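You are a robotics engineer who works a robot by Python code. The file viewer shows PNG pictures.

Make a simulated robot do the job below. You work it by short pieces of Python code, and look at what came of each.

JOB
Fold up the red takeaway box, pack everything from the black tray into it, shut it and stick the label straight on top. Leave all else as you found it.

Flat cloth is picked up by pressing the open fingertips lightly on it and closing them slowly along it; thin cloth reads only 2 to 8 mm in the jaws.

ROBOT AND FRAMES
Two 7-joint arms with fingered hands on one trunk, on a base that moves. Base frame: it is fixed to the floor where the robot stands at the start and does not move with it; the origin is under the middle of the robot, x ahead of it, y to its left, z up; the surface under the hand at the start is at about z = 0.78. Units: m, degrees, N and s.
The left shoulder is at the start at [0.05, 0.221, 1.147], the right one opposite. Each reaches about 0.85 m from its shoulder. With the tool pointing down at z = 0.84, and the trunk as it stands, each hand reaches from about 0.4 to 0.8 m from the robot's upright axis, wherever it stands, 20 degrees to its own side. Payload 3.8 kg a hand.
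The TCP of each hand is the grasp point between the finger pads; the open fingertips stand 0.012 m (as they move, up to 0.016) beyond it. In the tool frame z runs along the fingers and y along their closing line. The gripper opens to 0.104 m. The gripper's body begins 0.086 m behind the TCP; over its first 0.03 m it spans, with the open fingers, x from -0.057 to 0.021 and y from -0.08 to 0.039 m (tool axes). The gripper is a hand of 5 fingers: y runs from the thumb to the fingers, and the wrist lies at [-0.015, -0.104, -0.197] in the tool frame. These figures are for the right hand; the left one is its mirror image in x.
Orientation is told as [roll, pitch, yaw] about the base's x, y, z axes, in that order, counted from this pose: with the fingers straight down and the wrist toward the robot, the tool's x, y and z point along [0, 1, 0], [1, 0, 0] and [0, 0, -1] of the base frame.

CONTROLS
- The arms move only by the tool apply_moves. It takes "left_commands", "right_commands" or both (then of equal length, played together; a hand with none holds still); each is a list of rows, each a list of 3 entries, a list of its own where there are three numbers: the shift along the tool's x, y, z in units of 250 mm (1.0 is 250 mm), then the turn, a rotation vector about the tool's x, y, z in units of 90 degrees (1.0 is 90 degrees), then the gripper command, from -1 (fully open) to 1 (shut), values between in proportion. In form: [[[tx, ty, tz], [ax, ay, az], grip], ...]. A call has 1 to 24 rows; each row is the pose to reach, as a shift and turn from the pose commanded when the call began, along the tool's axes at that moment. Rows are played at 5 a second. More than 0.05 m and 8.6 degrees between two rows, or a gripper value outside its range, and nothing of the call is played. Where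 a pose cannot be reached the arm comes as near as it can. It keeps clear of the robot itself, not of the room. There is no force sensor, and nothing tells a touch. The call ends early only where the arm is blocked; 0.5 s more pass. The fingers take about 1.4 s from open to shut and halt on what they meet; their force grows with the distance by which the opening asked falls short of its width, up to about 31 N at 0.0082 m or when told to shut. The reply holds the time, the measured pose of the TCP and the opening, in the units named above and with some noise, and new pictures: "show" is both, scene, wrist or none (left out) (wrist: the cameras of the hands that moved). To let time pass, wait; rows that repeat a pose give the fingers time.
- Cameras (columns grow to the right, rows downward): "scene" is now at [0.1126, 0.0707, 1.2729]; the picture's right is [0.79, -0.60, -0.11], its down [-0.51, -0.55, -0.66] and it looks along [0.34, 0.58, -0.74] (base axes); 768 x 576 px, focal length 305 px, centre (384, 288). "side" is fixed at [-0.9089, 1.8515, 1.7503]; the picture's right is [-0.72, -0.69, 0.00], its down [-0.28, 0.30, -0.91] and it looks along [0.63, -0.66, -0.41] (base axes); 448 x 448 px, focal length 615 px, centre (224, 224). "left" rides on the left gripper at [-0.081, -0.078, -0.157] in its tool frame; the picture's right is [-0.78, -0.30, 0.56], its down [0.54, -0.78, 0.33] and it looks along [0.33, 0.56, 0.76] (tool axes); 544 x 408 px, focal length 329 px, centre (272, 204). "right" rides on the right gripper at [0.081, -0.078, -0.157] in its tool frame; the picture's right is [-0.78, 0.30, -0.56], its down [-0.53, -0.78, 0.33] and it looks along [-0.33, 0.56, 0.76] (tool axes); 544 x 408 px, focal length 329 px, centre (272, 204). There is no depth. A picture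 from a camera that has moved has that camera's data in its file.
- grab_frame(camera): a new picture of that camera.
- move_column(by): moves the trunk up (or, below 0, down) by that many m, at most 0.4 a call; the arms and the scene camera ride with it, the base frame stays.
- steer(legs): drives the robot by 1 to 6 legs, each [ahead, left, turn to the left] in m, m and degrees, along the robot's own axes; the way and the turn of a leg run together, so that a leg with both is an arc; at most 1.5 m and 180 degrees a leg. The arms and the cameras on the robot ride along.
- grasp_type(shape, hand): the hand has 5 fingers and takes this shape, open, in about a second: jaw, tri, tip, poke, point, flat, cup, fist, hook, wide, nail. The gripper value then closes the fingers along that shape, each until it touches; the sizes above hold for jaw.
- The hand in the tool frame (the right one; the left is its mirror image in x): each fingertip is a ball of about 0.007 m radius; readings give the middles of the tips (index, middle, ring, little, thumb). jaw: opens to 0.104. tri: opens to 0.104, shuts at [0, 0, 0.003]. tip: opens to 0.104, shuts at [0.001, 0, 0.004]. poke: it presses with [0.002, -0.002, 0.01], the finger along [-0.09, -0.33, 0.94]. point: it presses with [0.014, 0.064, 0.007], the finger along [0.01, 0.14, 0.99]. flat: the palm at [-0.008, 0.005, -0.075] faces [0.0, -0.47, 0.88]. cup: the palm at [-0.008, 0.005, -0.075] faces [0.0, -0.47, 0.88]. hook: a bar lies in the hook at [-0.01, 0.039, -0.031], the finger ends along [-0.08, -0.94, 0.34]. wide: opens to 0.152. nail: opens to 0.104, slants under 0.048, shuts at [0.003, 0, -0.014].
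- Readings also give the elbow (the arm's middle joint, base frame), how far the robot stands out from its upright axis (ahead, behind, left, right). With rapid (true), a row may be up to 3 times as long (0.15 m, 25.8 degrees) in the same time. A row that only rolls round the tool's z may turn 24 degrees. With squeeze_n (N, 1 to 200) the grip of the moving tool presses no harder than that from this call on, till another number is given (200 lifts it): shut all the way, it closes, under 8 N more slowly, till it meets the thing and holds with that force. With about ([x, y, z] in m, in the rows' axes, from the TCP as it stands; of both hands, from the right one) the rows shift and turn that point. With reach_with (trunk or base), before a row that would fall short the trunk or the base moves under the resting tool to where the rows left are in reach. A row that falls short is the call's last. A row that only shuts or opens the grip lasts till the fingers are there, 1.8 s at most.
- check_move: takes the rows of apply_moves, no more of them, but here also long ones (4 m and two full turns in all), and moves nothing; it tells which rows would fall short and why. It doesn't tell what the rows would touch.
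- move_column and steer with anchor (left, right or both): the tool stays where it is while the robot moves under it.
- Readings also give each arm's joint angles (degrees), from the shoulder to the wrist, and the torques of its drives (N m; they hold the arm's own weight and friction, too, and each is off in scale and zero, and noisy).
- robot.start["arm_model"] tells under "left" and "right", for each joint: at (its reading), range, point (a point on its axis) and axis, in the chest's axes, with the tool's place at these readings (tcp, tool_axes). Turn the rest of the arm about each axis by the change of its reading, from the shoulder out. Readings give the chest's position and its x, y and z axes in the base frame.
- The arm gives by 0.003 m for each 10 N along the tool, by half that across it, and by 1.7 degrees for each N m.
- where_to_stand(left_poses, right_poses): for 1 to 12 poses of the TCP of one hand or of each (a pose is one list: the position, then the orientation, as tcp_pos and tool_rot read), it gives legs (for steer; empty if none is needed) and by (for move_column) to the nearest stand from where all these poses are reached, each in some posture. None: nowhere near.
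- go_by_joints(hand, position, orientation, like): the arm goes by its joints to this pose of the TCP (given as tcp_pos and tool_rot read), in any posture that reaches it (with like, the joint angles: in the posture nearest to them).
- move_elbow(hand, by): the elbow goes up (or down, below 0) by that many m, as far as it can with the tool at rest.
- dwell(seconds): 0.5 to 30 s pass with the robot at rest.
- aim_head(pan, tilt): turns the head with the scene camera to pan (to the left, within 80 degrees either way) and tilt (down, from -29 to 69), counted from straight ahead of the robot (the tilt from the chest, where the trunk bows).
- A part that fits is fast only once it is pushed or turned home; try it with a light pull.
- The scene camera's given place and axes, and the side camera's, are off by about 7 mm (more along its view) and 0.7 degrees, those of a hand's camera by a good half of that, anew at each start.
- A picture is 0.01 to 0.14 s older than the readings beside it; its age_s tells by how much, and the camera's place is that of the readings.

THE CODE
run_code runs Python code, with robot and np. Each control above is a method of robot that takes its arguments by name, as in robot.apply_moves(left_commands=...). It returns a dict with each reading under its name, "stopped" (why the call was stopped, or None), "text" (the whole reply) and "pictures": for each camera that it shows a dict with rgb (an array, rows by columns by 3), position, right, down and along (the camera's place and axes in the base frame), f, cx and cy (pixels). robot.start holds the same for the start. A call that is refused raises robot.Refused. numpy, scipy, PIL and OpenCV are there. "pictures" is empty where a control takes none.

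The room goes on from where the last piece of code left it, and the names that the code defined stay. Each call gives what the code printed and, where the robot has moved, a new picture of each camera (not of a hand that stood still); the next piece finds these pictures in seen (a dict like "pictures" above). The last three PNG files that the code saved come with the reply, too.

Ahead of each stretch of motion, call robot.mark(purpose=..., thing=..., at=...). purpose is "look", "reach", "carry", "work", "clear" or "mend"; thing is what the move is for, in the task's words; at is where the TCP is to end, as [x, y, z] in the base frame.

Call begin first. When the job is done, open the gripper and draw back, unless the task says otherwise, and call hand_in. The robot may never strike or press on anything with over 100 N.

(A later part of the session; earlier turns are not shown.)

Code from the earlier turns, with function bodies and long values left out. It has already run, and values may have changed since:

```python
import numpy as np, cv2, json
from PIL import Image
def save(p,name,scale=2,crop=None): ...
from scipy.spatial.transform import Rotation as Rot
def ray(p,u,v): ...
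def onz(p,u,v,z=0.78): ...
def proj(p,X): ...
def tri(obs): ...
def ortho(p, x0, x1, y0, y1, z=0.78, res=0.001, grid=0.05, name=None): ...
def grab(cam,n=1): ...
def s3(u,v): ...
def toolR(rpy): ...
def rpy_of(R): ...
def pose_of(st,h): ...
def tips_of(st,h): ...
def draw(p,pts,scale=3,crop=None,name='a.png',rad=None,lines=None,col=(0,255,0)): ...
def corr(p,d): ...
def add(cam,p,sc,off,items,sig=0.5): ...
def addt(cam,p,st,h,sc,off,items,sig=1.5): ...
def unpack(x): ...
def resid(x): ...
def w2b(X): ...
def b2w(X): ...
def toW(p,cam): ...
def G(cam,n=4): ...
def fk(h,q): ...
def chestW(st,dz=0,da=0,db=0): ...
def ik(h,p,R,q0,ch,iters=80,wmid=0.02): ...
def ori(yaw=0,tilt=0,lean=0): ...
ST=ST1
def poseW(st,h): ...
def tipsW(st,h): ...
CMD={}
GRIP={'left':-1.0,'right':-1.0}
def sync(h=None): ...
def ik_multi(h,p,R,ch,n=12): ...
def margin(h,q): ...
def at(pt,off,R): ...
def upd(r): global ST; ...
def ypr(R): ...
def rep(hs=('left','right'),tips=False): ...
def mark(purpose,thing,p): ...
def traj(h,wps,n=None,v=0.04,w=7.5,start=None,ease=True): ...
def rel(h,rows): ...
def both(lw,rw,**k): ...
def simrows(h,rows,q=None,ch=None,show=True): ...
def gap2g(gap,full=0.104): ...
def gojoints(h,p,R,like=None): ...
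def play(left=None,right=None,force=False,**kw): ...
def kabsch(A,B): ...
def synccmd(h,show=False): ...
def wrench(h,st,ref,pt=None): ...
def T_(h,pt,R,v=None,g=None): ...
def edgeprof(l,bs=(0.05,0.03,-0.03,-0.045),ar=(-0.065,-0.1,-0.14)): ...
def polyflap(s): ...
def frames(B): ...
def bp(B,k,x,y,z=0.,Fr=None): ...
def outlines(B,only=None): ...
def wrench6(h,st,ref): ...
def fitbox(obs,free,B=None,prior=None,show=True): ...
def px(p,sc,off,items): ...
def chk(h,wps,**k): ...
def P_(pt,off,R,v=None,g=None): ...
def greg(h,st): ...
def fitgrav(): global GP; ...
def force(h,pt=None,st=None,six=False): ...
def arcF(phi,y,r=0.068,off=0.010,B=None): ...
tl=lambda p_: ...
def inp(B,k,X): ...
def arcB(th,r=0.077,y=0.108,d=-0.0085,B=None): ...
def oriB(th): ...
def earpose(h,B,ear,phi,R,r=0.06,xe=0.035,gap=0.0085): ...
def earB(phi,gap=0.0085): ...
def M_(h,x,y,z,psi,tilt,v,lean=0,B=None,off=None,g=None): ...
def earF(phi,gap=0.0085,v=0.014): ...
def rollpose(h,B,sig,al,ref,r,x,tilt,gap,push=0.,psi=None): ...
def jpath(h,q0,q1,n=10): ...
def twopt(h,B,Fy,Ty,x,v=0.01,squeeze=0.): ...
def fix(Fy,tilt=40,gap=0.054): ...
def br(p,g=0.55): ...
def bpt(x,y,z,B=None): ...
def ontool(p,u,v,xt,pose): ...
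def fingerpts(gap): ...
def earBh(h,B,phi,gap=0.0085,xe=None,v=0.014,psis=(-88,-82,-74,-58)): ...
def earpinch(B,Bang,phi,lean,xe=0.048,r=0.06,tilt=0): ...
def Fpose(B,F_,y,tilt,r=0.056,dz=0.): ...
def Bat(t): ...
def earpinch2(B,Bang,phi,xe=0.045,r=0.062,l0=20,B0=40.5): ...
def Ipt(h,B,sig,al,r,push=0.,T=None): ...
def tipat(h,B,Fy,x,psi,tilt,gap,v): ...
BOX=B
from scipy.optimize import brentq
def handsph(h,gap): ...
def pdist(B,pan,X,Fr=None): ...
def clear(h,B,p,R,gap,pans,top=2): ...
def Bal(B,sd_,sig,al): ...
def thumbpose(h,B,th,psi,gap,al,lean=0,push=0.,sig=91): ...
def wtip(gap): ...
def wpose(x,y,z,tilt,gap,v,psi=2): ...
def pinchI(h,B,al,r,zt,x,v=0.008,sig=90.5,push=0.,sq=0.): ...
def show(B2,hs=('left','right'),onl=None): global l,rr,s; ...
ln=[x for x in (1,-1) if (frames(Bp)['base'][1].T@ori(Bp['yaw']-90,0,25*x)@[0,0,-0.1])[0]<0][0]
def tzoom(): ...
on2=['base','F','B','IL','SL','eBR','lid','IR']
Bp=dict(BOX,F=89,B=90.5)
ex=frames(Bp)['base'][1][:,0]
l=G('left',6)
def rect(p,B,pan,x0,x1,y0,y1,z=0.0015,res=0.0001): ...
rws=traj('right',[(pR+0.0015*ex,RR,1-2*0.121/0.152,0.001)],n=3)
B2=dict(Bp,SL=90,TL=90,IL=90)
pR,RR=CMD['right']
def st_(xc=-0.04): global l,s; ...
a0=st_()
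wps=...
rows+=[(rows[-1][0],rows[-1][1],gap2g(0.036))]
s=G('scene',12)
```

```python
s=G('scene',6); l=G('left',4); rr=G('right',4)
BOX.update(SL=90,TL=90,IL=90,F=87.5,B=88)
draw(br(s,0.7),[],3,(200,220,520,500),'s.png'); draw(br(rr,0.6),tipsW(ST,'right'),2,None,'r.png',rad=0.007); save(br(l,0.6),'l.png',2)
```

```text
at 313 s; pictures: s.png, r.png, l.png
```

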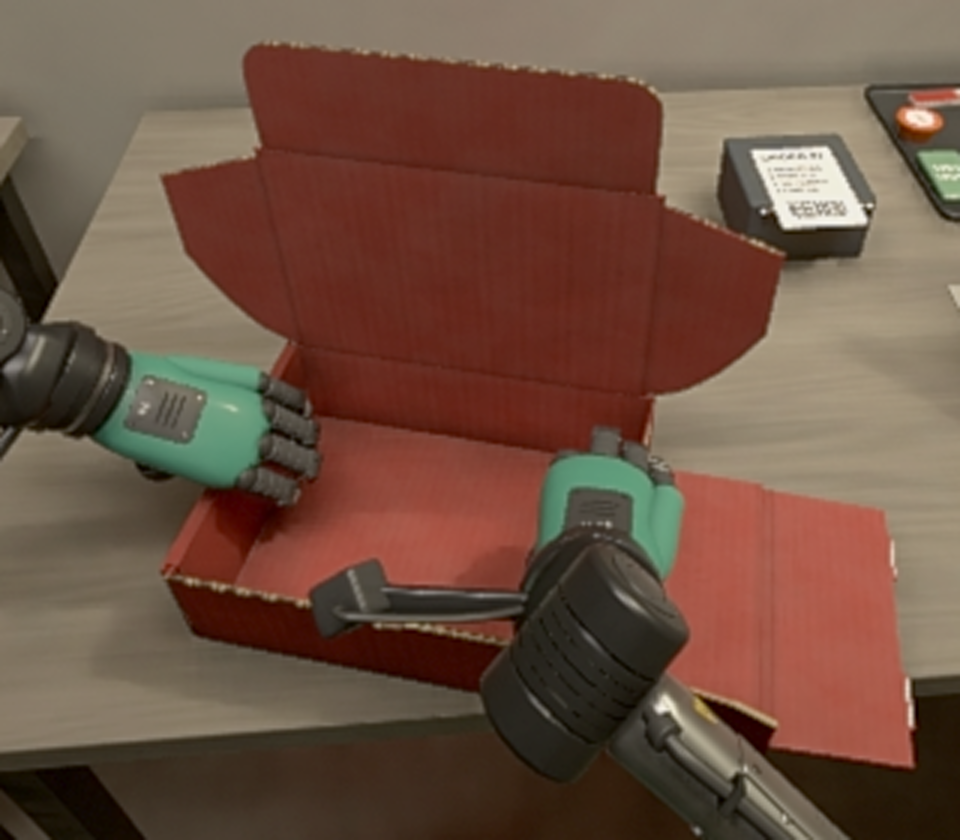

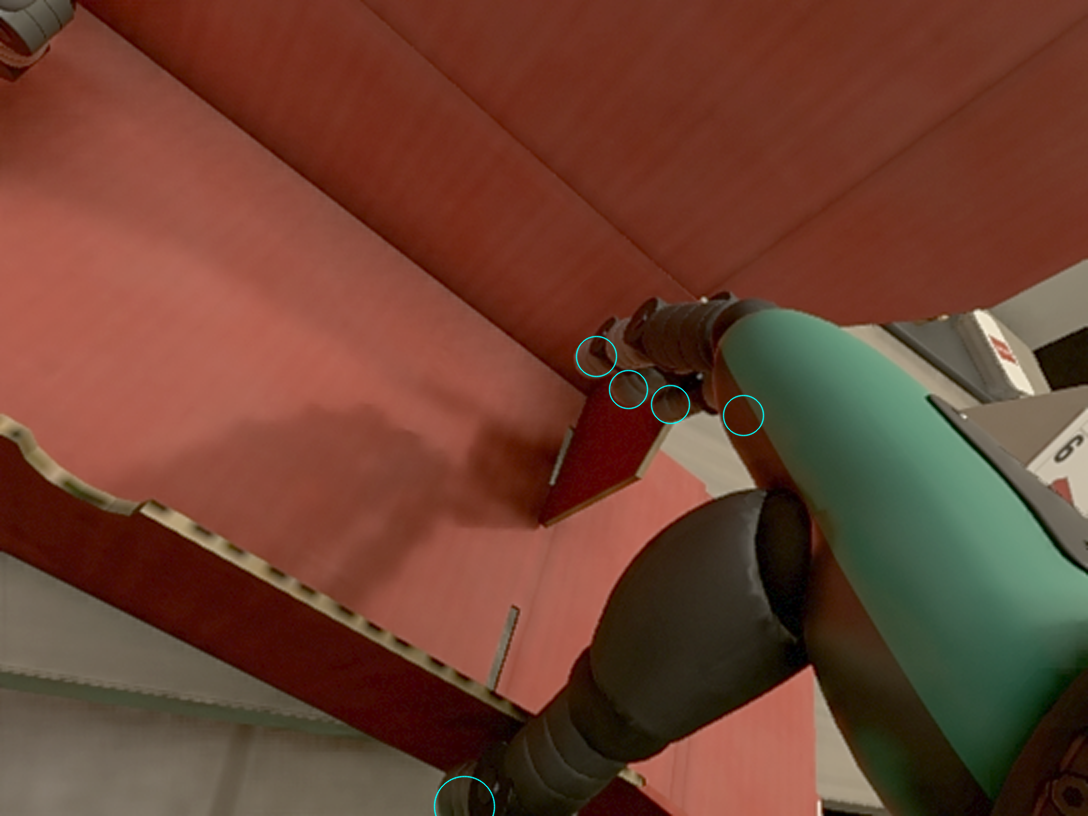

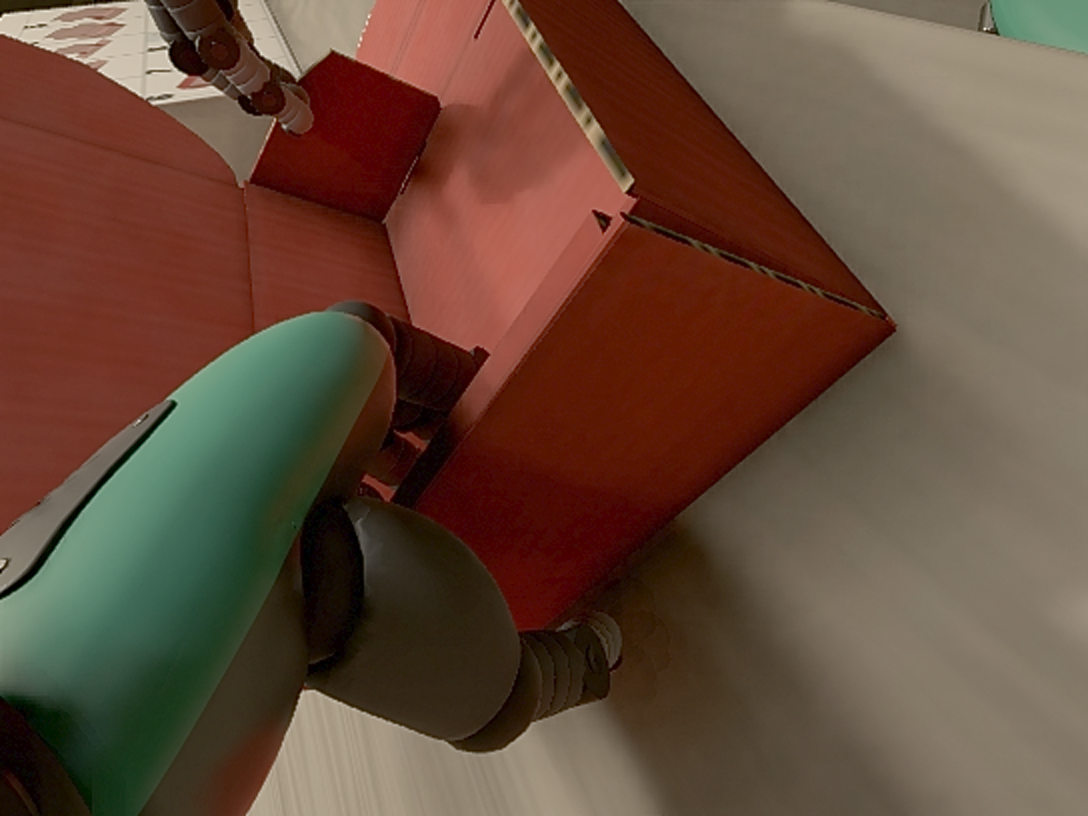

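```python
obs=px(l,2,(0,0),[('base',-0.0935,0.1395,896,327),('base',-0.031,-0.1314,477,38),('F',-0.082,0.135,629,187),('eBR',0.003,-0.087,441,106),('base',0.0905,-0.134,384,221),('SL',-0.092,0.083,625,215)])
obs+=px(rr,2,(0,0),[('base',-0.031,-0.1314,515,606),('F',-0.082,-0.0105,145,505),('eBR',0.003,-0.087,543,525),('eBR',0.0656,-0.087,639,477)])
obs+=px(s,3,(200,220),[('fL',0.1465,0.073,161,176),('fR',0.1465,-0.073,785,256),('IR',-0.0853,-0.0807,913,766),('IR',0.0853,-0.0807,883,512),('eFR',-0.0637,-0.087,776,724)])
B1=fitbox(obs,['a','b','yaw','F','B','eBR','eFR','z'],B=dict(BOX,lid=0,SR=0),prior={'z':(0.7815,0.001)})
BOX.update(B1); BOX['z']=0.7815; Bp=dict(BOX)
def touchpan(h,B,pan,R,gap,ref,xy,side=-1,push=0.,which='imrlt'):
    """put sphere ref over (x,y) of the panel and slide along the normal till the hand touches that side"""
    P,rad,N=handsph(h,gap); o,Rp=frames(B)[pan]; i0=N.index(ref); fi=[i for i,n in enumerate(N) if n[0] in which]; Fr=frames(B)
    def pose(d): return o+Rp@[xy[0],xy[1],side*d]-R@P[i0]
    def f(d): return (pdist(B,pan,pose(d)+P[fi]@R.T,Fr)[0]-rad[fi]).min()+push
    ds=np.arange(0.14,-0.03,-0.002)
    for d0,d1 in zip(ds[:-1],ds[1:]):
        if f(d0)>0>=f(d1): return pose(brentq(f,d1,d0))
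    print('no touch'); return pose(0.01)
ES=[]
for phi,psi,tilt,ref,r_,xe,push in[(-4,80,15,'r0',0.062,0.052,-0.012),(15,80,15,'r0',0.062,0.052,0),(40,84,15,'r0',0.064,0.052,0),(65,88,15,'m0',0.056,0.052,0),(90,95,15,'m0',0.052,0.052,0),(115,105,12,'i0',0.046,0.052,0),(135,112,10,'i0',0.052,0.052,0),(151,116,8,'i0',0.056,0.052,0)]:
    B2=dict(Bp,eFR=phi); R=ori(Bp['yaw']+psi,tilt,0); p=touchpan('right',B2,'eFR',R,0.0,ref,(-xe,-r_),push=push)
    ES.append((p,R,1,0.02)); print(phi,inp(Bp,'base',p).round(3),clear('right',B2,p,R,0,['eFR','F','eBR'],1), 'wrist-sh %.2f'%np.linalg.norm(p+R@[-0.015,-0.104,-0.197]-[-0.515,-0.22,1.22]))
pR,RR=CMD['right']
pre=[(pR+[0,0,0.042],RR,None,0.025)]
up=ES[0][0]+[0,0,0.055]
rows=traj('right',pre+[((pR+up)/2+[0,-0.02,0.03],ori(25,12,0),0),(up,ES[0][1],1)]+ES,w=8); o=simrows('right',rows); print(len(rows),np.array([x[0] for x in o])[::3].round(0))
```

```text
{'a': -0.0875, 'b': 0.0333, 'yaw': -15.0983, 'F': 87.4181, 'B': 90.3007, 'eBR': 92.7284, 'eFR': -5.6121, 'z': 0.7804} res 3.7 [ 1.  -2.7  1.5  2.6  0.4 -0.3  2.4 -0.6  2.9  3.  -3.7  0.2 -1.5  0.9 -1.1 -1.6 -1.8  2.   1.4 -1.2  0.7  0.4  0.8 -0.5  0.5  0.4  1.2  0.2  1.7  0.2 -1.1]
-4 [-0.166 -0.197  0.048] {'eFR': [('l1', 12.0)], 'F': [('l2', 49.0)], 'eBR': [('l2', 129.1)]} wrist-sh 0.28
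15 [-0.132 -0.204  0.05 ] {'eFR': [('l1', 0.0)], 'F': [('r2', 45.9)], 'eBR': [('l2', 104.5)]} wrist-sh 0.30
40 [-0.099 -0.204  0.051] {'eFR': [('l1', -0.0)], 'F': [('i2', 38.9)], 'eBR': [('l2', 78.2)]} wrist-sh 0.33
65 [-0.064 -0.185  0.056] {'eFR': [('r1', 0.0)], 'F': [('i2', 28.7)], 'eBR': [('l1', 44.3)]} wrist-sh 0.37
90 [-0.053 -0.16   0.057] {'eFR': [('r1', 0.0)], 'F': [('i2', 23.5)], 'eBR': [('l0', 16.7)]} wrist-sh 0.39
115 [-0.037 -0.138  0.056] {'eFR': [('i2', -0.0)], 'F': [('i2', 34.7)], 'eBR': [('l0', 4.1)]} wrist-sh 0.43
135 [-0.036 -0.116  0.056] {'eFR': [('i2', -0.0)], 'F': [('i2', 32.7)], 'eBR': [('t1', 25.8)]} wrist-sh 0.44
151 [-0.044 -0.098  0.056] {'eFR': [('i2', 0.0)], 'F': [('i2', 23.5)], 'eBR': [('t2', 32.7)]} wrist-sh 0.45
right 26 rows worst [0.036 4.099] margin 2 q [ 41.  38. -54.  94.  92. -68. -67.] elbow [-0.37 -0.38  1.04]
26 [[  8.  14. -43. 122. -24. -89.  54.]
 [  1.  23. -37. 135. -14. -83.  42.]
 [ -9.  50. -27. 142.   9. -60.  34.]
 [-10.  77. -28. 142.  27. -31.  27.]
 [  1.  84. -42. 140.  59. -17. -12.]
 [  6.  78. -49. 132.  70. -16. -27.]
 [ 15.  72. -47. 121.  96. -28. -52.]
 [ 25.  57. -46. 109.  97. -47. -60.]
 [ 40.  40. -53.  94.  93. -67. -67.]]
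at 313 s; pictures: none, as the robot has not moved
```

```python
ES=[]
for phi,psi,tilt,ref,r_,xe,push in[(-5,100,38,'r0',0.05,0.046,-0.012),(15,100,35,'r0',0.052,0.046,0),(40,100,28,'r0',0.058,0.048,0),(65,100,22,'m0',0.056,0.05,0),(90,102,16,'m0',0.052,0.052,0),(115,108,12,'i0',0.045,0.054,0),(135,112,10,'i0',0.052,0.054,0),(152,116,8,'i0',0.057,0.054,0)]:
    B2=dict(Bp,eFR=phi); R=ori(Bp['yaw']+psi,tilt,0); p=touchpan('right',B2,'eFR',R,0.0,ref,(-xe,-r_),push=push)
    P,rad,N=handsph('right',0); c=clear('right',B2,p,R,0,['eFR','F','eBR','SR'],1); q=inp(B2,'eFR',p+R@P[N.index(c['eFR'][0][0])])
    ES.append((p,R,1,0.02)); print(phi,inp(Bp,'base',p).round(3),c,q.round(3), 'wrist-sh %.2f'%np.linalg.norm(p+R@[-0.015,-0.104,-0.197]-[-0.515,-0.22,1.22]))
p1=pR+[0,0,0.042]
up=ES[0][0]+[0.0,0,0.062]
w2=[(np.array([-0.135,-0.10,0.905]),ori(40,20,0),0.2),(np.array([-0.19,-0.115,0.905]),ori(70,32,0),0.9),(up+[0.015,0,0.005],ES[0][1],1),(ES[0][0]+[0,0,0.03],ES[0][1],1,0.025)]
rows=traj('right',[(p1,RR,None,0.025)]+w2+ES,w=8); o=simrows('right',rows); print(len(rows),np.array([x[0] for x in o])[::3].round(0))
print([min(v[0][1] for v in clear('right',Bp,r_[0],r_[1],0.0,['eFR','F','eBR','fR','lid'],1).values()) for r_ in rows[2:24]])
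```

```text
-5 [-0.165 -0.192  0.039] {'eFR': [('l2', 12.0)], 'F': [('l2', 46.7)], 'eBR': [('l2', 128.7)], 'SR': [('l0', 54.7)]} [-0.086 -0.052 -0.021] wrist-sh 0.39
15 [-0.132 -0.203  0.041] {'eFR': [('l1', 0.0)], 'F': [('r2', 48.6)], 'eBR': [('l1', 104.3)], 'SR': [('r0', 39.1)]} [-0.069 -0.058 -0.01 ] wrist-sh 0.40
40 [-0.1   -0.206  0.046] {'eFR': [('l1', -0.0)], 'F': [('m2', 47.6)], 'eBR': [('l1', 80.3)], 'SR': [('t0', 31.4)]} [-0.071 -0.068 -0.009] wrist-sh 0.40
65 [-0.063 -0.191  0.053] {'eFR': [('l0', -0.0)], 'F': [('i2', 37.0)], 'eBR': [('l1', 44.6)], 'SR': [('t0', 38.7)]} [-0.065 -0.085 -0.008] wrist-sh 0.41
90 [-0.052 -0.163  0.056] {'eFR': [('r1', 0.0)], 'F': [('i2', 23.6)], 'eBR': [('l0', 15.4)], 'SR': [('t0', 42.8)]} [-0.069 -0.067 -0.01 ] wrist-sh 0.41
115 [-0.039 -0.136  0.058] {'eFR': [('i1', 0.0)], 'F': [('i2', 32.4)], 'eBR': [('l0', 9.2)], 'SR': [('t0', 45.0)]} [-0.068 -0.046 -0.01 ] wrist-sh 0.43
135 [-0.038 -0.114  0.058] {'eFR': [('i1', 0.0)], 'F': [('i2', 31.4)], 'eBR': [('t1', 27.6)], 'SR': [('t0', 48.1)]} [-0.068 -0.054 -0.01 ] wrist-sh 0.44
152 [-0.045 -0.096  0.058] {'eFR': [('i1', -0.0)], 'F': [('i2', 22.4)], 'eBR': [('t2', 35.1)], 'SR': [('t0', 56.2)]} [-0.067 -0.061 -0.009] wrist-sh 0.45
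right 30 rows worst [0.    0.005] margin 12 q [ 33.  33. -42.  94.  84. -76. -66.] elbow [-0.39 -0.36  1.01]
30 [[  8.  14. -43. 122. -24. -89.  54.]
 [  6.  21. -37. 130. -13. -81.  41.]
 [  5.  39. -29. 132.  15. -57.  27.]
 [  9.  61. -32. 127.  52. -30.   0.]
 [  3.  66. -27. 120. 119. -31. -73.]
 [-19.  55. -10. 119. 123. -53. -93.]
 [-20.  44. -10. 111. 115. -61. -97.]
 [ -9.  45. -11. 108. 106. -64. -85.]
 [  8.  43. -21. 105.  94. -66. -71.]
 [ 27.  36. -36.  97.  85. -74. -67.]]
[46.3, 47.5, 46.0, 45.4, 45.2, 45.3, 45.9, 52.0, 58.1, 54.8, 47.3, 26.8, 30.2, 29.3, 15.9, 12.7, 7.1, -7.7, -6.2, -7.5, -3.4, 12.9]
at 313 s; pictures: none, as the robot has not moved
```

```python
pR,RR=CMD['right']
mark('clear','back ear of the box',p1)
R0=ori(Bp['yaw']-90,0,18*ln); pg=bp(Bp,'base',0.008,0.1345,0.034)
ok=play(right=traj('right',[(p1,RR,1-2*0.135/0.152,0.02)]),left=traj('left',[(pg,R0,gap2g(0.022),0.01)],n=3),squeeze_n=20)
upd(robot.grasp_type(shape='jaw',hand='right')); GRIP['right']=-1
def rotW(p,R,c,ang,d):
    Q=Rot.from_euler('z',ang,degrees=True).as_matrix(); return c+Q@(p-c)+np.array(d),Q@R
pn,Rn=rotW(pg,R0,pg,-2.5,(-0.014,0,0))
mark('carry','red box',pn)
lrows=[(pg,R0,1)]*4+traj('left',[(pn,Rn,1,0.003)],start=(pg,R0,1))
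rrows=traj('right',[(np.array([-0.135,-0.10,0.905]),ori(40,20,0),0.2),(np.array([-0.20,-0.115,0.905]),ori(70,32,0),0.9),(up+[-0.005,0,0.0],ES[0][1],1)],w=8)
print(ok,play(left=lrows,right=rrows,squeeze_n=20))
show(Bp,onl=None)
```

```text
True True
left p [-0.058   0.1611  0.816 ] err mm [ 0.7 -0.   0.5] ytl [-107.7   -0.2   17.9] gap 0.001 q [ 37.  36. -38.  79.  83. -73. -97.] tq [12.52, 2.59, 5.53, 4.83, 0.86, 0.42, -0.09]
right p [-0.2999 -0.1081  0.8836] err mm [1.8 1.  0.6] ytl [84.6 37.9 -0.3] gap 0.0001 q [ -18.   70.  -19.  123.  140.  -42. -105.] tq [3.28, 8.85, 4.74, 5.61, 0.56, -0.21, -0.08]
[-0.5  0.3  0.3] [ 0.4  1.8 -0.3]
left tips box [[-0.0076, 0.1213, 0.0276], [0.0073, 0.1208, 0.0344], [0.0207, 0.1214, 0.0431], [0.0318, 0.1234, 0.0593], [-0.0031, 0.1386, 0.0322]]
right tips box [[-0.1737, -0.1867, 0.1023], [-0.1578, -0.1865, 0.1009], [-0.1427, -0.1841, 0.1046], [-0.1265, -0.1874, 0.1144], [-0.167, -0.1927, 0.0996]]
at 319 s; pictures: scene, right, left, side, s.png, l.png, r.png
```

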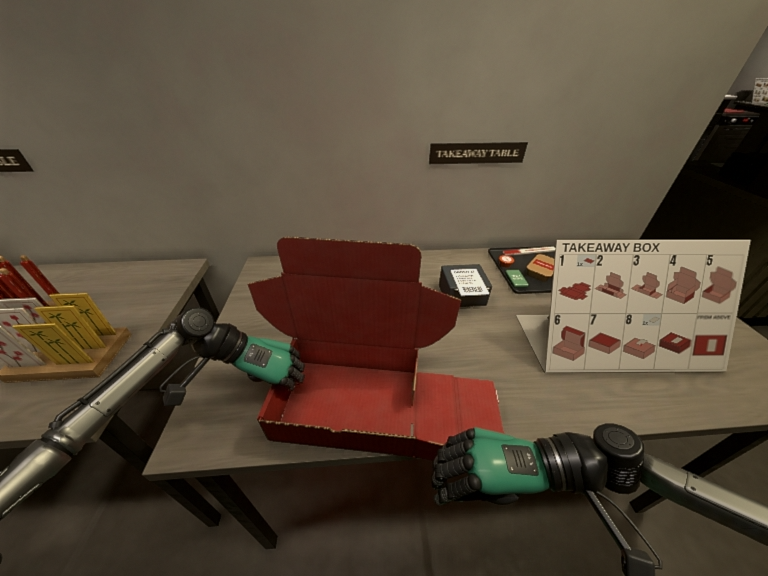

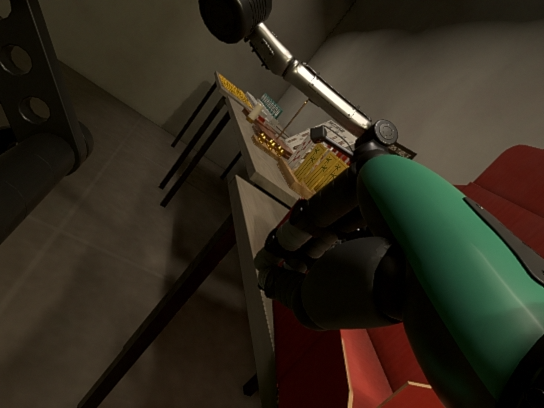

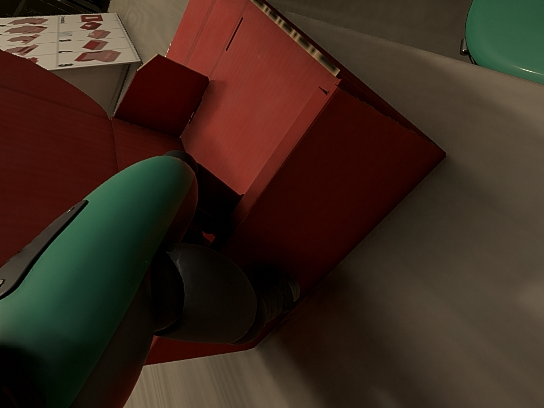

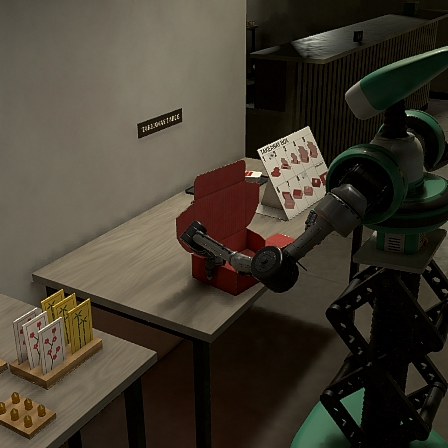

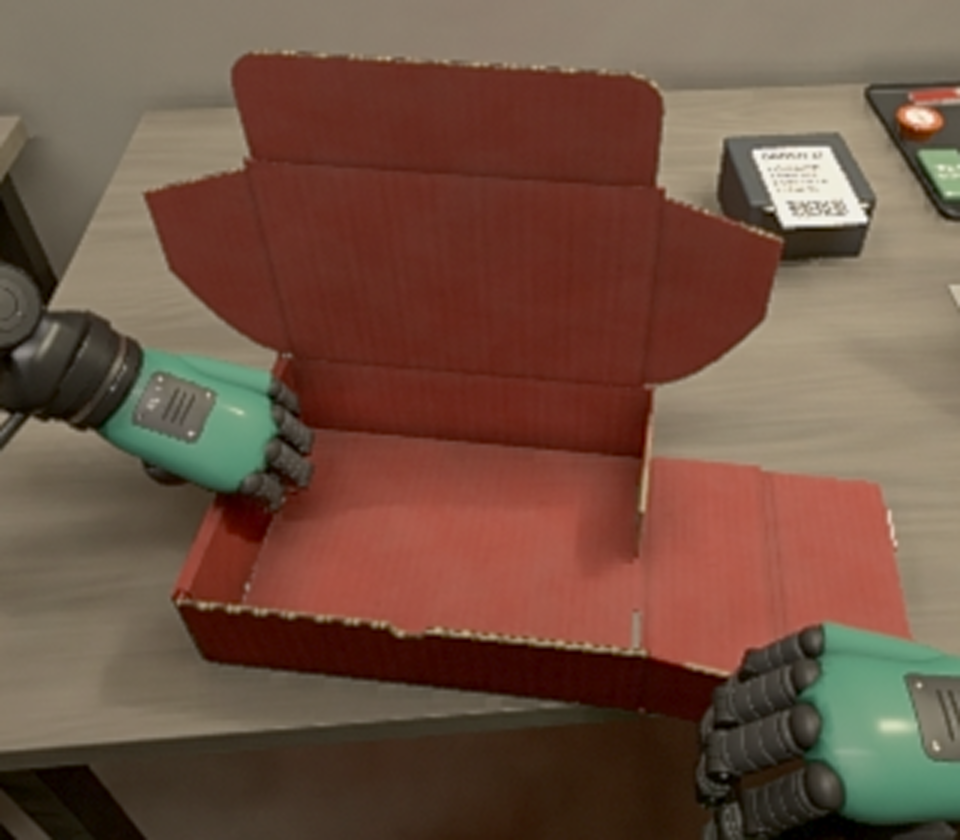

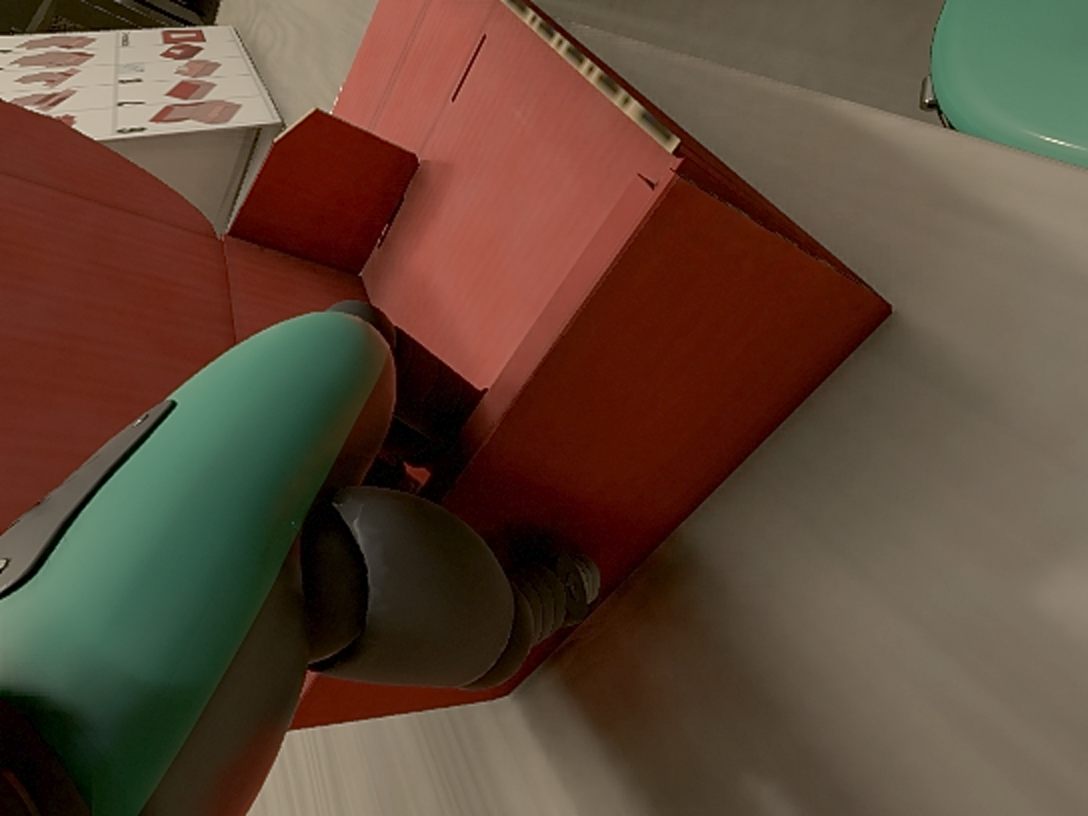

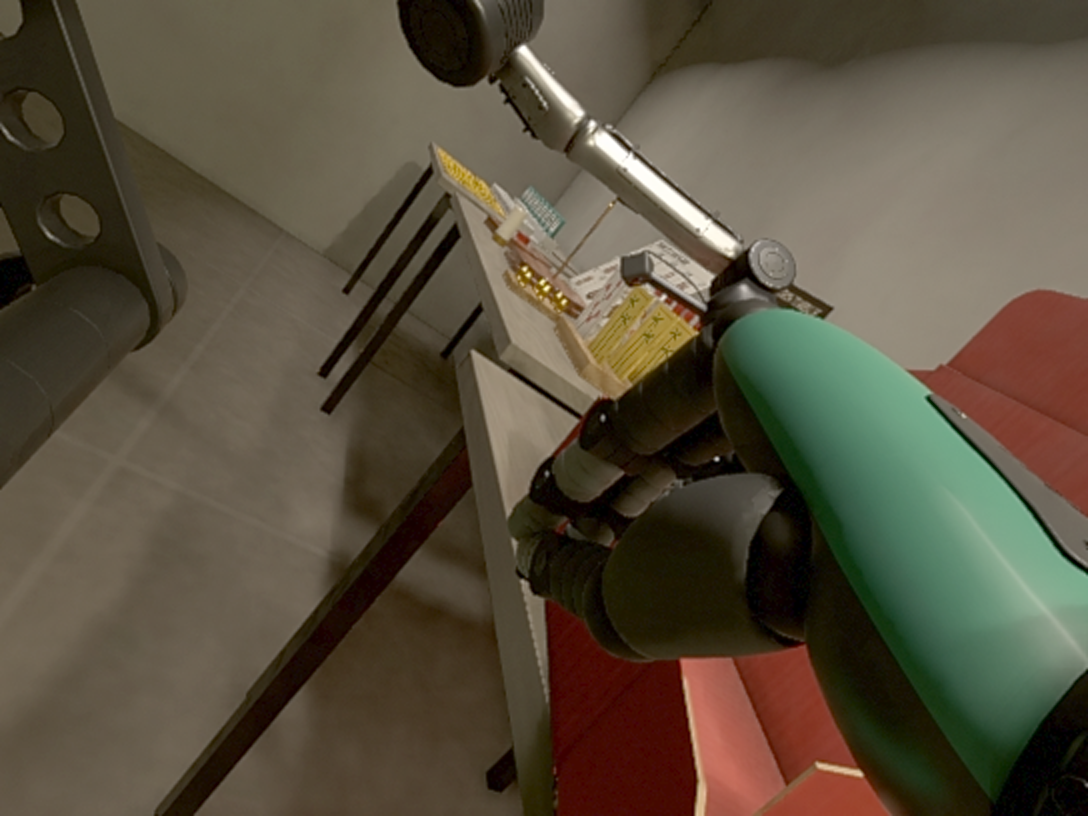

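```python
obs=px(l,2,(0,0),[('base',-0.0935,0.1395,892,311),('base',-0.031,-0.1314,454,100),('base',-0.067,-0.1314,484,36),('F',-0.082,0.135,675,148),('eBR',0.003,-0.087,418,159),('base',0.0905,-0.134,361,275),('base',0.0935,0.1395,509,694)])
obs+=px(s,3,(200,220),[('fL',0.1465,0.073,145,194),('fR',0.1465,-0.073,783,241),('IR',0.0853,-0.0807,880,486),('base',-0.0935,0.1395,206,660),('F',-0.082,-0.135,646,652)])
B1=fitbox(obs,['a','b','yaw','F','B','eBR','z'],B=dict(BOX),prior={'z':(0.7815,0.001)})
BOX.update(B1); BOX['z']=0.7815
pl,Rl=CMD['left']; dy=-18.5-BOX['yaw']; print(dy)
pn,Rn=rotW(pl,Rl,pl,dy-0.5,(0,0,0)); c=rotW(np.array([BOX['a'],BOX['b'],0]),np.eye(3),pl*[1,1,0],dy,(0,0,0))[0]
B2=dict(BOX,a=c[0],b=c[1],yaw=-18.5); print(c,bp(B2,'base',-0.087,-0.29),bp(B2,'base',-0.092,-0.138),bp(B2,'base',-0.04,-0.135))
simrows('left',traj('left',[(pn,Rn,1)],w=2));
```

```text
{'a': -0.0915, 'b': 0.028, 'yaw': -10.5694, 'F': 86.6059, 'B': 90.678, 'eBR': 91.2767, 'z': 0.7818} res 3.4 [ 0.4 -1.4  0.5  0.7  1.8  0.6  0.1  0.2  1.8 -0.9  1.3  1.3 -3.4  1.8  0.1 -0.3  0.7 -0.8  0.7 -0.3  0.3  0.3  1.8  0.4  0.3]
-7.930647514251541
[-0.1095  0.0338  0.    ] [-0.2841 -0.2136  0.7815] [-0.2406 -0.0679  0.7815] [-0.1903 -0.0815  0.7815]
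left 6 rows worst [0.    0.002] margin 38 q [  43.   35.  -44.   74.   89.  -77. -106.] elbow [-0.37  0.38  1.04]
at 319 s; pictures: none, as the robot has not moved
```

```python
dy=-6.8
pn,Rn=rotW(pl,Rl,pl,dy-0.4,(0,0,0)); c=rotW(np.array([BOX['a'],BOX['b'],0]),np.eye(3),pl*[1,1,0],dy,(0,0,0))[0]
Bp=dict(BOX,a=c[0],b=c[1],yaw=BOX['yaw']+dy)
mark('carry','red box',pn)
rows=traj('left',[(pn,Rn,1)],w=1.6); rows+=[(pn,Rn,gap2g(0.045))]
print(play(left=rows))
Rh=ori(-92,0,8); ph=bp(Bp,'base',0.0,0.035,0); ph[2]=0.7835
wps=[(pn+[0,0,0.075],ori(-108,0,14),gap2g(0.045),0.03),(ph+[0,0.02,0.10],Rh,0.7),(ph+[0,0,0.035],Rh,1,0.03),(ph,Rh,1,0.012)]
mark('reach','floor of the box',ph)
rows=traj('left',wps); simrows('left',rows)
print([min(v[0][1] for v in clear('left',Bp,r_[0],r_[1],(1-r_[2])/2*0.104,['SL','IL','TL','lid','F'],1).values()) for r_ in rows])
print(play(left=rows,squeeze_n=10))
show(Bp,onl=on2+['eFR'])
```

```text
True
left 11 rows worst [0.    0.002] margin 35 q [ 40.  32. -53.  85.  75. -61. -64.] elbow [-0.37  0.36  1.02]
[14.8, 15.2, 24.6, 13.2, 38.4, 38.0, 36.7, 37.0, 37.2, 37.3, 37.4]
True
left p [-0.0986  0.0633  0.796 ] err mm [-2.  -3.  12.5] ytl [-91.6   0.5   8.4] gap 0.0001 q [ 35.  28. -44.  86.  69. -66. -65.] tq [3.64, 4.11, -0.75, -0.87, -1.68, -0.22, -0.41]
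right p [-0.3032 -0.1089  0.8824] err mm [-1.5  0.2 -0.6] ytl [84.9 37.9 -0.2] gap 0.0001 q [ -18.   70.  -19.  123.  139.  -42. -105.] tq [3.16, 8.88, 4.92, 5.77, 0.66, -0.1, -0.13]
[-3.9 -0.1 23.1] [-0.2  1.  -0.4]
left tips box [[-0.0055, 0.0274, 0.0101], [0.0105, 0.032, 0.0118], [0.0268, 0.0356, 0.019], [0.0387, 0.0383, 0.0329], [-0.0026, 0.0404, 0.0115]]
right tips box [[-0.1529, -0.1903, 0.1003], [-0.1347, -0.188, 0.0996], [-0.1197, -0.1849, 0.1034], [-0.1033, -0.1875, 0.1132], [-0.1451, -0.1945, 0.0995]]
at 324 s; pictures: scene, left, side, s.png, l.png, r.png
```

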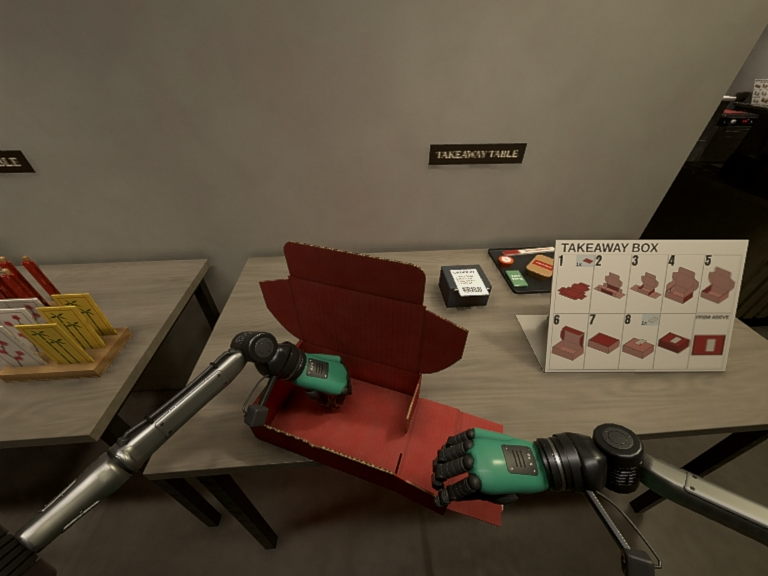

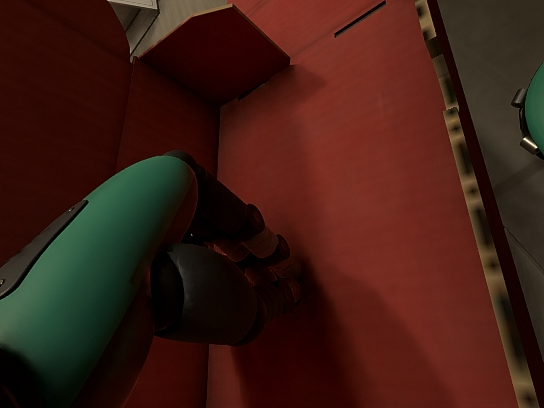

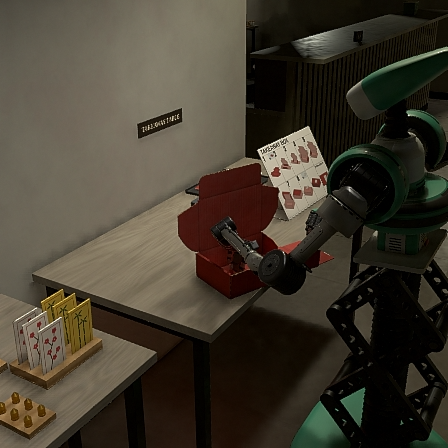

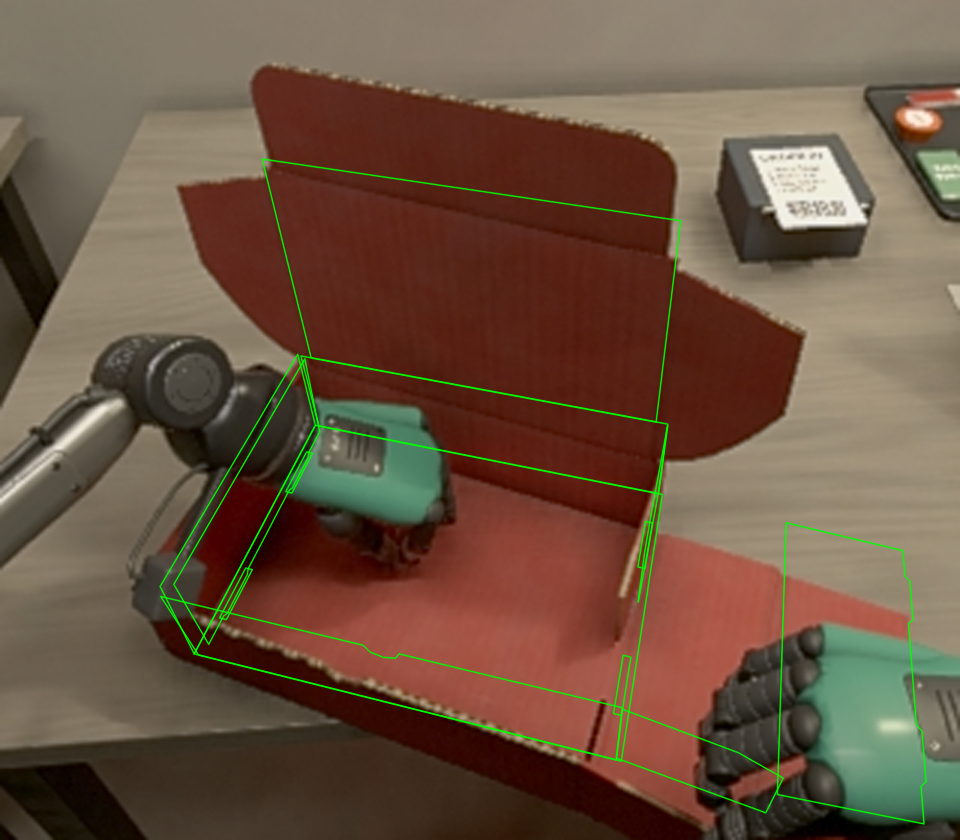

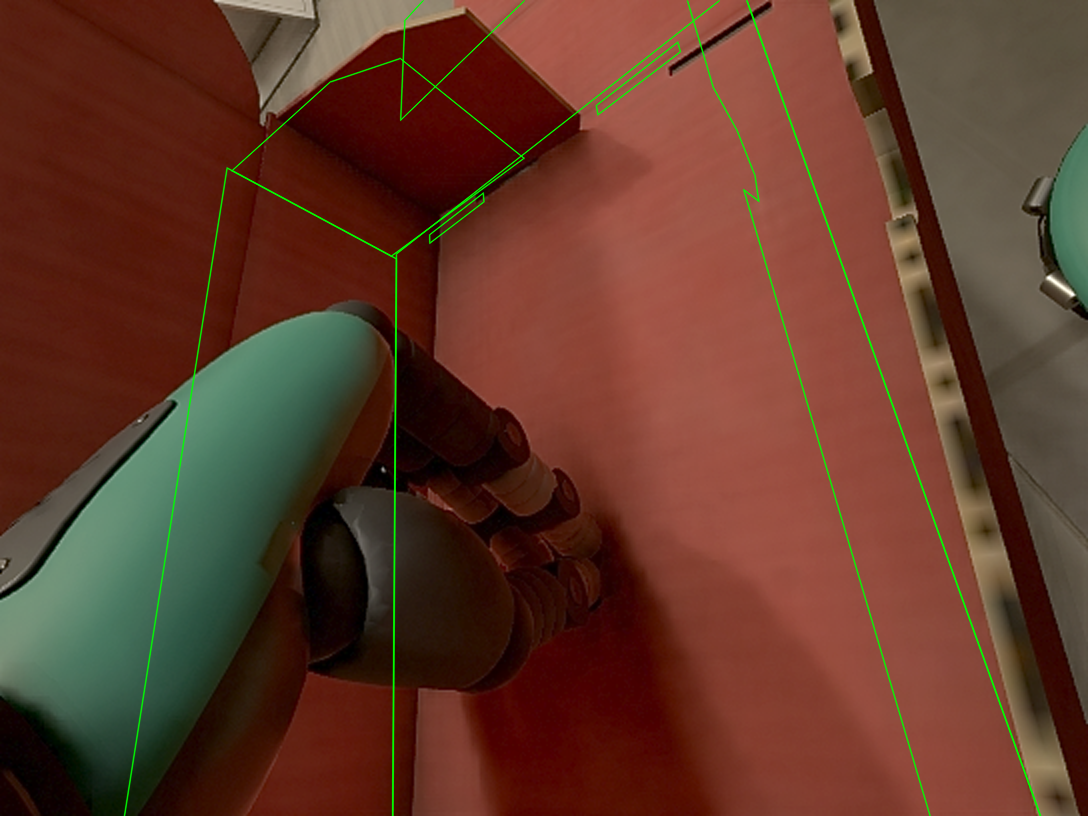

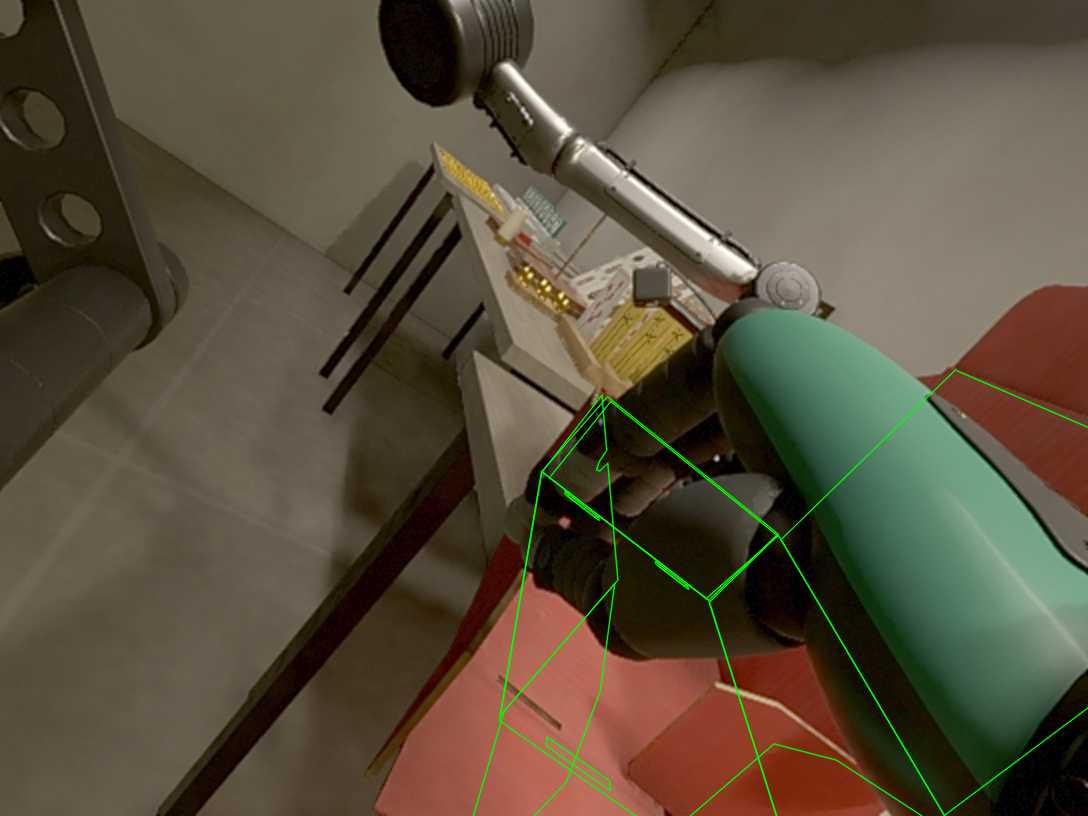

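```python
obs=px(l,2,(0,0),[('base',-0.031,-0.1314,670,72),('base',-0.067,-0.1314,771,7),('F',-0.082,0.0105,903,221),('eBR',0.003,-0.087,581,123),('eBR',0.0656,-0.087,465,12),('base',0.0905,-0.134,440,232)])
obs+=px(rr,2,(0,0),[('base',-0.031,-0.1314,560,725),('base',-0.067,-0.1314,499,678),('eBR',0.0656,-0.087,716,686),('eFR',-0.0637,-0.087,370,773)])
obs+=px(s,3,(200,220),[('fL',0.1465,0.073,178,188),('fR',0.1465,-0.073,806,333),('IR',0.0853,-0.0807,909,615),('F',-0.082,-0.135,585,760)])
B1=fitbox(obs,['a','b','yaw','F','B','eBR','eFR','z'],B=dict(Bp),prior={'z':(0.7815,0.001)})
BOX.update(B1); BOX['z']=0.7815; Bp=dict(BOX)
print(bp(Bp,'base',-0.087,-0.29),bp(Bp,'base',-0.092,-0.138),bp(Bp,'base',0.0,-0.135),bp(Bp,'base',0.092,-0.135))
def mkES(Bp):
  ES=[]
  for phi,psi,tilt,ref,r_,xe,push in[(-5,108,40,'r0',0.05,0.040,-0.012),(15,108,38,'r0',0.052,0.040,0),(40,106,30,'r0',0.056,0.043,0),(65,104,24,'m0',0.054,0.046,0),(90,104,17,'m0',0.052,0.048,0),(115,109,12,'i0',0.045,0.05,0),(135,113,10,'i0',0.052,0.05,0),(152,117,8,'i0',0.057,0.05,0)]:
    B2=dict(Bp,eFR=phi); R=ori(Bp['yaw']+psi,tilt,0); p=touchpan('right',B2,'eFR',R,0.0,ref,(-xe,-r_),push=push)
    P,rad,N=handsph('right',0); c=clear('right',B2,p,R,0,['eFR','F','eBR','SR'],1); q=inp(B2,'eFR',p+R@P[N.index(c['eFR'][0][0])])
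    ES.append((p,R,1,0.02)); print(phi,p.round(3),c,q.round(3), 'wrist-sh %.2f'%np.linalg.norm(p+R@[-0.015,-0.104,-0.197]-[-0.515,-0.22,1.22]))
  return ES
ES=mkES(Bp)
rows=traj('right',[(ES[0][0]+[0.004,0,0.062],ES[0][1],1,0.03),(ES[0][0]+[0,0,0.03],ES[0][1],1,0.025)]+ES,w=8); o=simrows('right',rows); print(len(rows),np.array([x[0] for x in o])[::3].round(0))
print([min(v[0][1] for v in clear('right',Bp,r_[0],r_[1],0.0,['eFR','F'],1).values()) for r_ in rows[:9]])
c=robot.check_move(right_commands=rel('right',rows[:24])); print(c['text'][:200])
```

```text
{'a': -0.1268, 'b': 0.0387, 'yaw': -21.5984, 'F': 88.8342, 'B': 86.8378, 'eBR': 93.902, 'eFR': -8.9553, 'z': 0.7705} res 34.9 [  6.1   5.    3.5   5.7   0.3  -9.8   4.4   2.9  -1.2   6.2   8.7  -2.6  -9.2  17.1 -10.3  16.1   1.5  13.3  32.5 -34.9   4.4   2.3   2.3  -1.9   1.1   1.5   4.8   2.7
 -11. ]
[-0.3144 -0.1989  0.7815] [-0.2631 -0.0558  0.7815] [-0.1765 -0.0868  0.7815] [-0.0909 -0.1207  0.7815]
-5 [-0.35  -0.083  0.816] {'eFR': [('l2', 12.0)], 'F': [('l2', 46.1)], 'eBR': [('l2', 131.0)], 'SR': [('l0', 50.2)]} [-0.08  -0.051 -0.022] wrist-sh 0.37
15 [-0.324 -0.106  0.817] {'eFR': [('l2', -0.0)], 'F': [('l1', 50.2)], 'eBR': [('l2', 107.2)], 'SR': [('r0', 34.0)]} [-0.08  -0.059 -0.01 ] wrist-sh 0.38
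40 [-0.295 -0.117  0.821] {'eFR': [('l1', -0.0)], 'F': [('r2', 48.5)], 'eBR': [('l2', 81.5)], 'SR': [('t0', 25.2)]} [-0.066 -0.065 -0.009] wrist-sh 0.36
65 [-0.257 -0.117  0.829] {'eFR': [('l1', -0.0)], 'F': [('i2', 39.2)], 'eBR': [('l1', 47.8)], 'SR': [('t0', 33.2)]} [-0.073 -0.081 -0.007] wrist-sh 0.36
90 [-0.234 -0.096  0.833] {'eFR': [('m2', -0.0)], 'F': [('i2', 23.4)], 'eBR': [('l1', 16.5)], 'SR': [('t0', 37.3)]} [-0.083 -0.049 -0.009] wrist-sh 0.36
115 [-0.211 -0.08   0.835] {'eFR': [('i2', -0.0)], 'F': [('i2', 33.7)], 'eBR': [('l0', 1.7)], 'SR': [('t0', 39.9)]} [-0.084 -0.045 -0.008] wrist-sh 0.38
135 [-0.2   -0.06   0.835] {'eFR': [('i2', -0.0)], 'F': [('i2', 34.8)], 'eBR': [('r0', 24.8)], 'SR': [('t0', 42.0)]} [-0.083 -0.056 -0.008] wrist-sh 0.39
152 [-0.199 -0.039  0.835] {'eFR': [('i2', -0.0)], 'F': [('i2', 26.4)], 'eBR': [('t2', 26.5)], 'SR': [('t0', 50.7)]} [-0.083 -0.065 -0.007] wrist-sh 0.40
right 16 rows worst [0.    0.008] margin 18 q [ 25.  36. -41. 105.  78. -70. -57.] elbow [-0.43 -0.38  1.  ]
16 [[ -22.   65.  -16.  124.  133.  -44. -102.]
 [ -28.   50.  -14.  120.  120.  -51. -103.]
 [ -23.   45.  -10.  114.  114.  -59.  -98.]
 [ -12.   48.  -14.  116.   99.  -55.  -77.]
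 [  11.   44.  -30.  112.   82.  -62.  -59.]
 [  25.   36.  -41.  105.   78.  -70.  -57.]]
[18.8, 29.8, 16.8, 11.6, 8.3, -8.0, -8.2, -7.5, -5.2]
every row is in reach
right fingertips at the last pose, as now bent (base frame): [[0.202, 0.433, 0.831], [0.22, 0.436, 0.832], [0.234, 0.443, 0.835], [0.249, 0.447, 0.847], [0.21, 0.43, 0.834]]
at 324 s; pictures: scene, side
```

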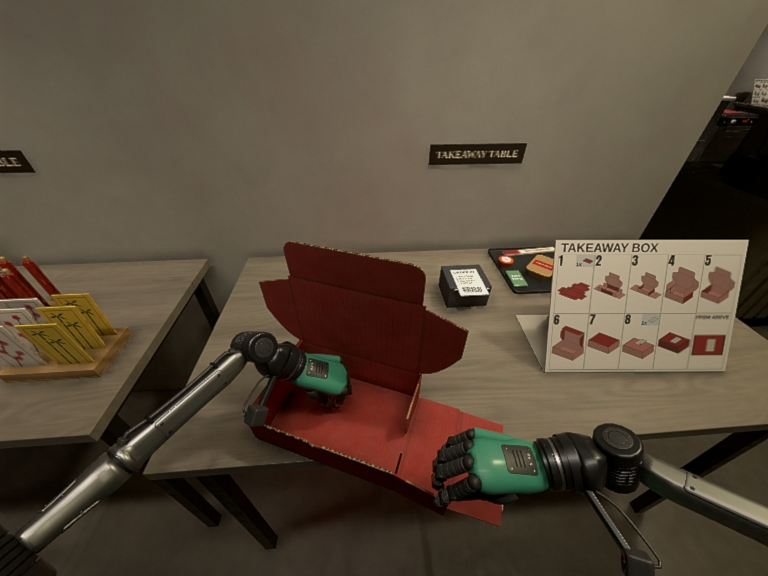

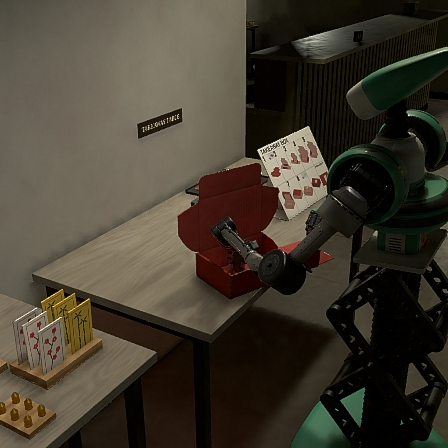

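```python
obs2=[o_ for o_ in obs if o_[1]!='eFR']
B1=fitbox(obs2,['a','b','yaw','F','B','eBR','z'],B=dict(Bp,eFR=-5),prior={'z':(0.7815,0.001)})
draw(br(s,0.7),[],3,(200,220,520,530),'s.png',lines=outlines(B1,on2+['eFR'])); draw(br(rr,0.6),tipsW(ST,'right'),2,None,'r.png',rad=0.007,lines=outlines(B1,['base','F','eFR','eBR','SR']))
```

```text
{'a': -0.1222, 'b': 0.0454, 'yaw': -22.9368, 'F': 87.0242, 'B': 90.7534, 'eBR': 91.8673, 'z': 0.7825} res 4.1 [ 0.4  2.3  0.2  1.8 -0.4 -0.8  1.8  1.8 -2.  -1.4 -0.2 -4.1 -0.9  1.1 -1.1 -0.2  0.3  0.7 -2.6 -0.4 -1.  -0.  -0.5  0.2 -2.2  0.1  1. ]
at 324 s; pictures: s.png, r.png
```

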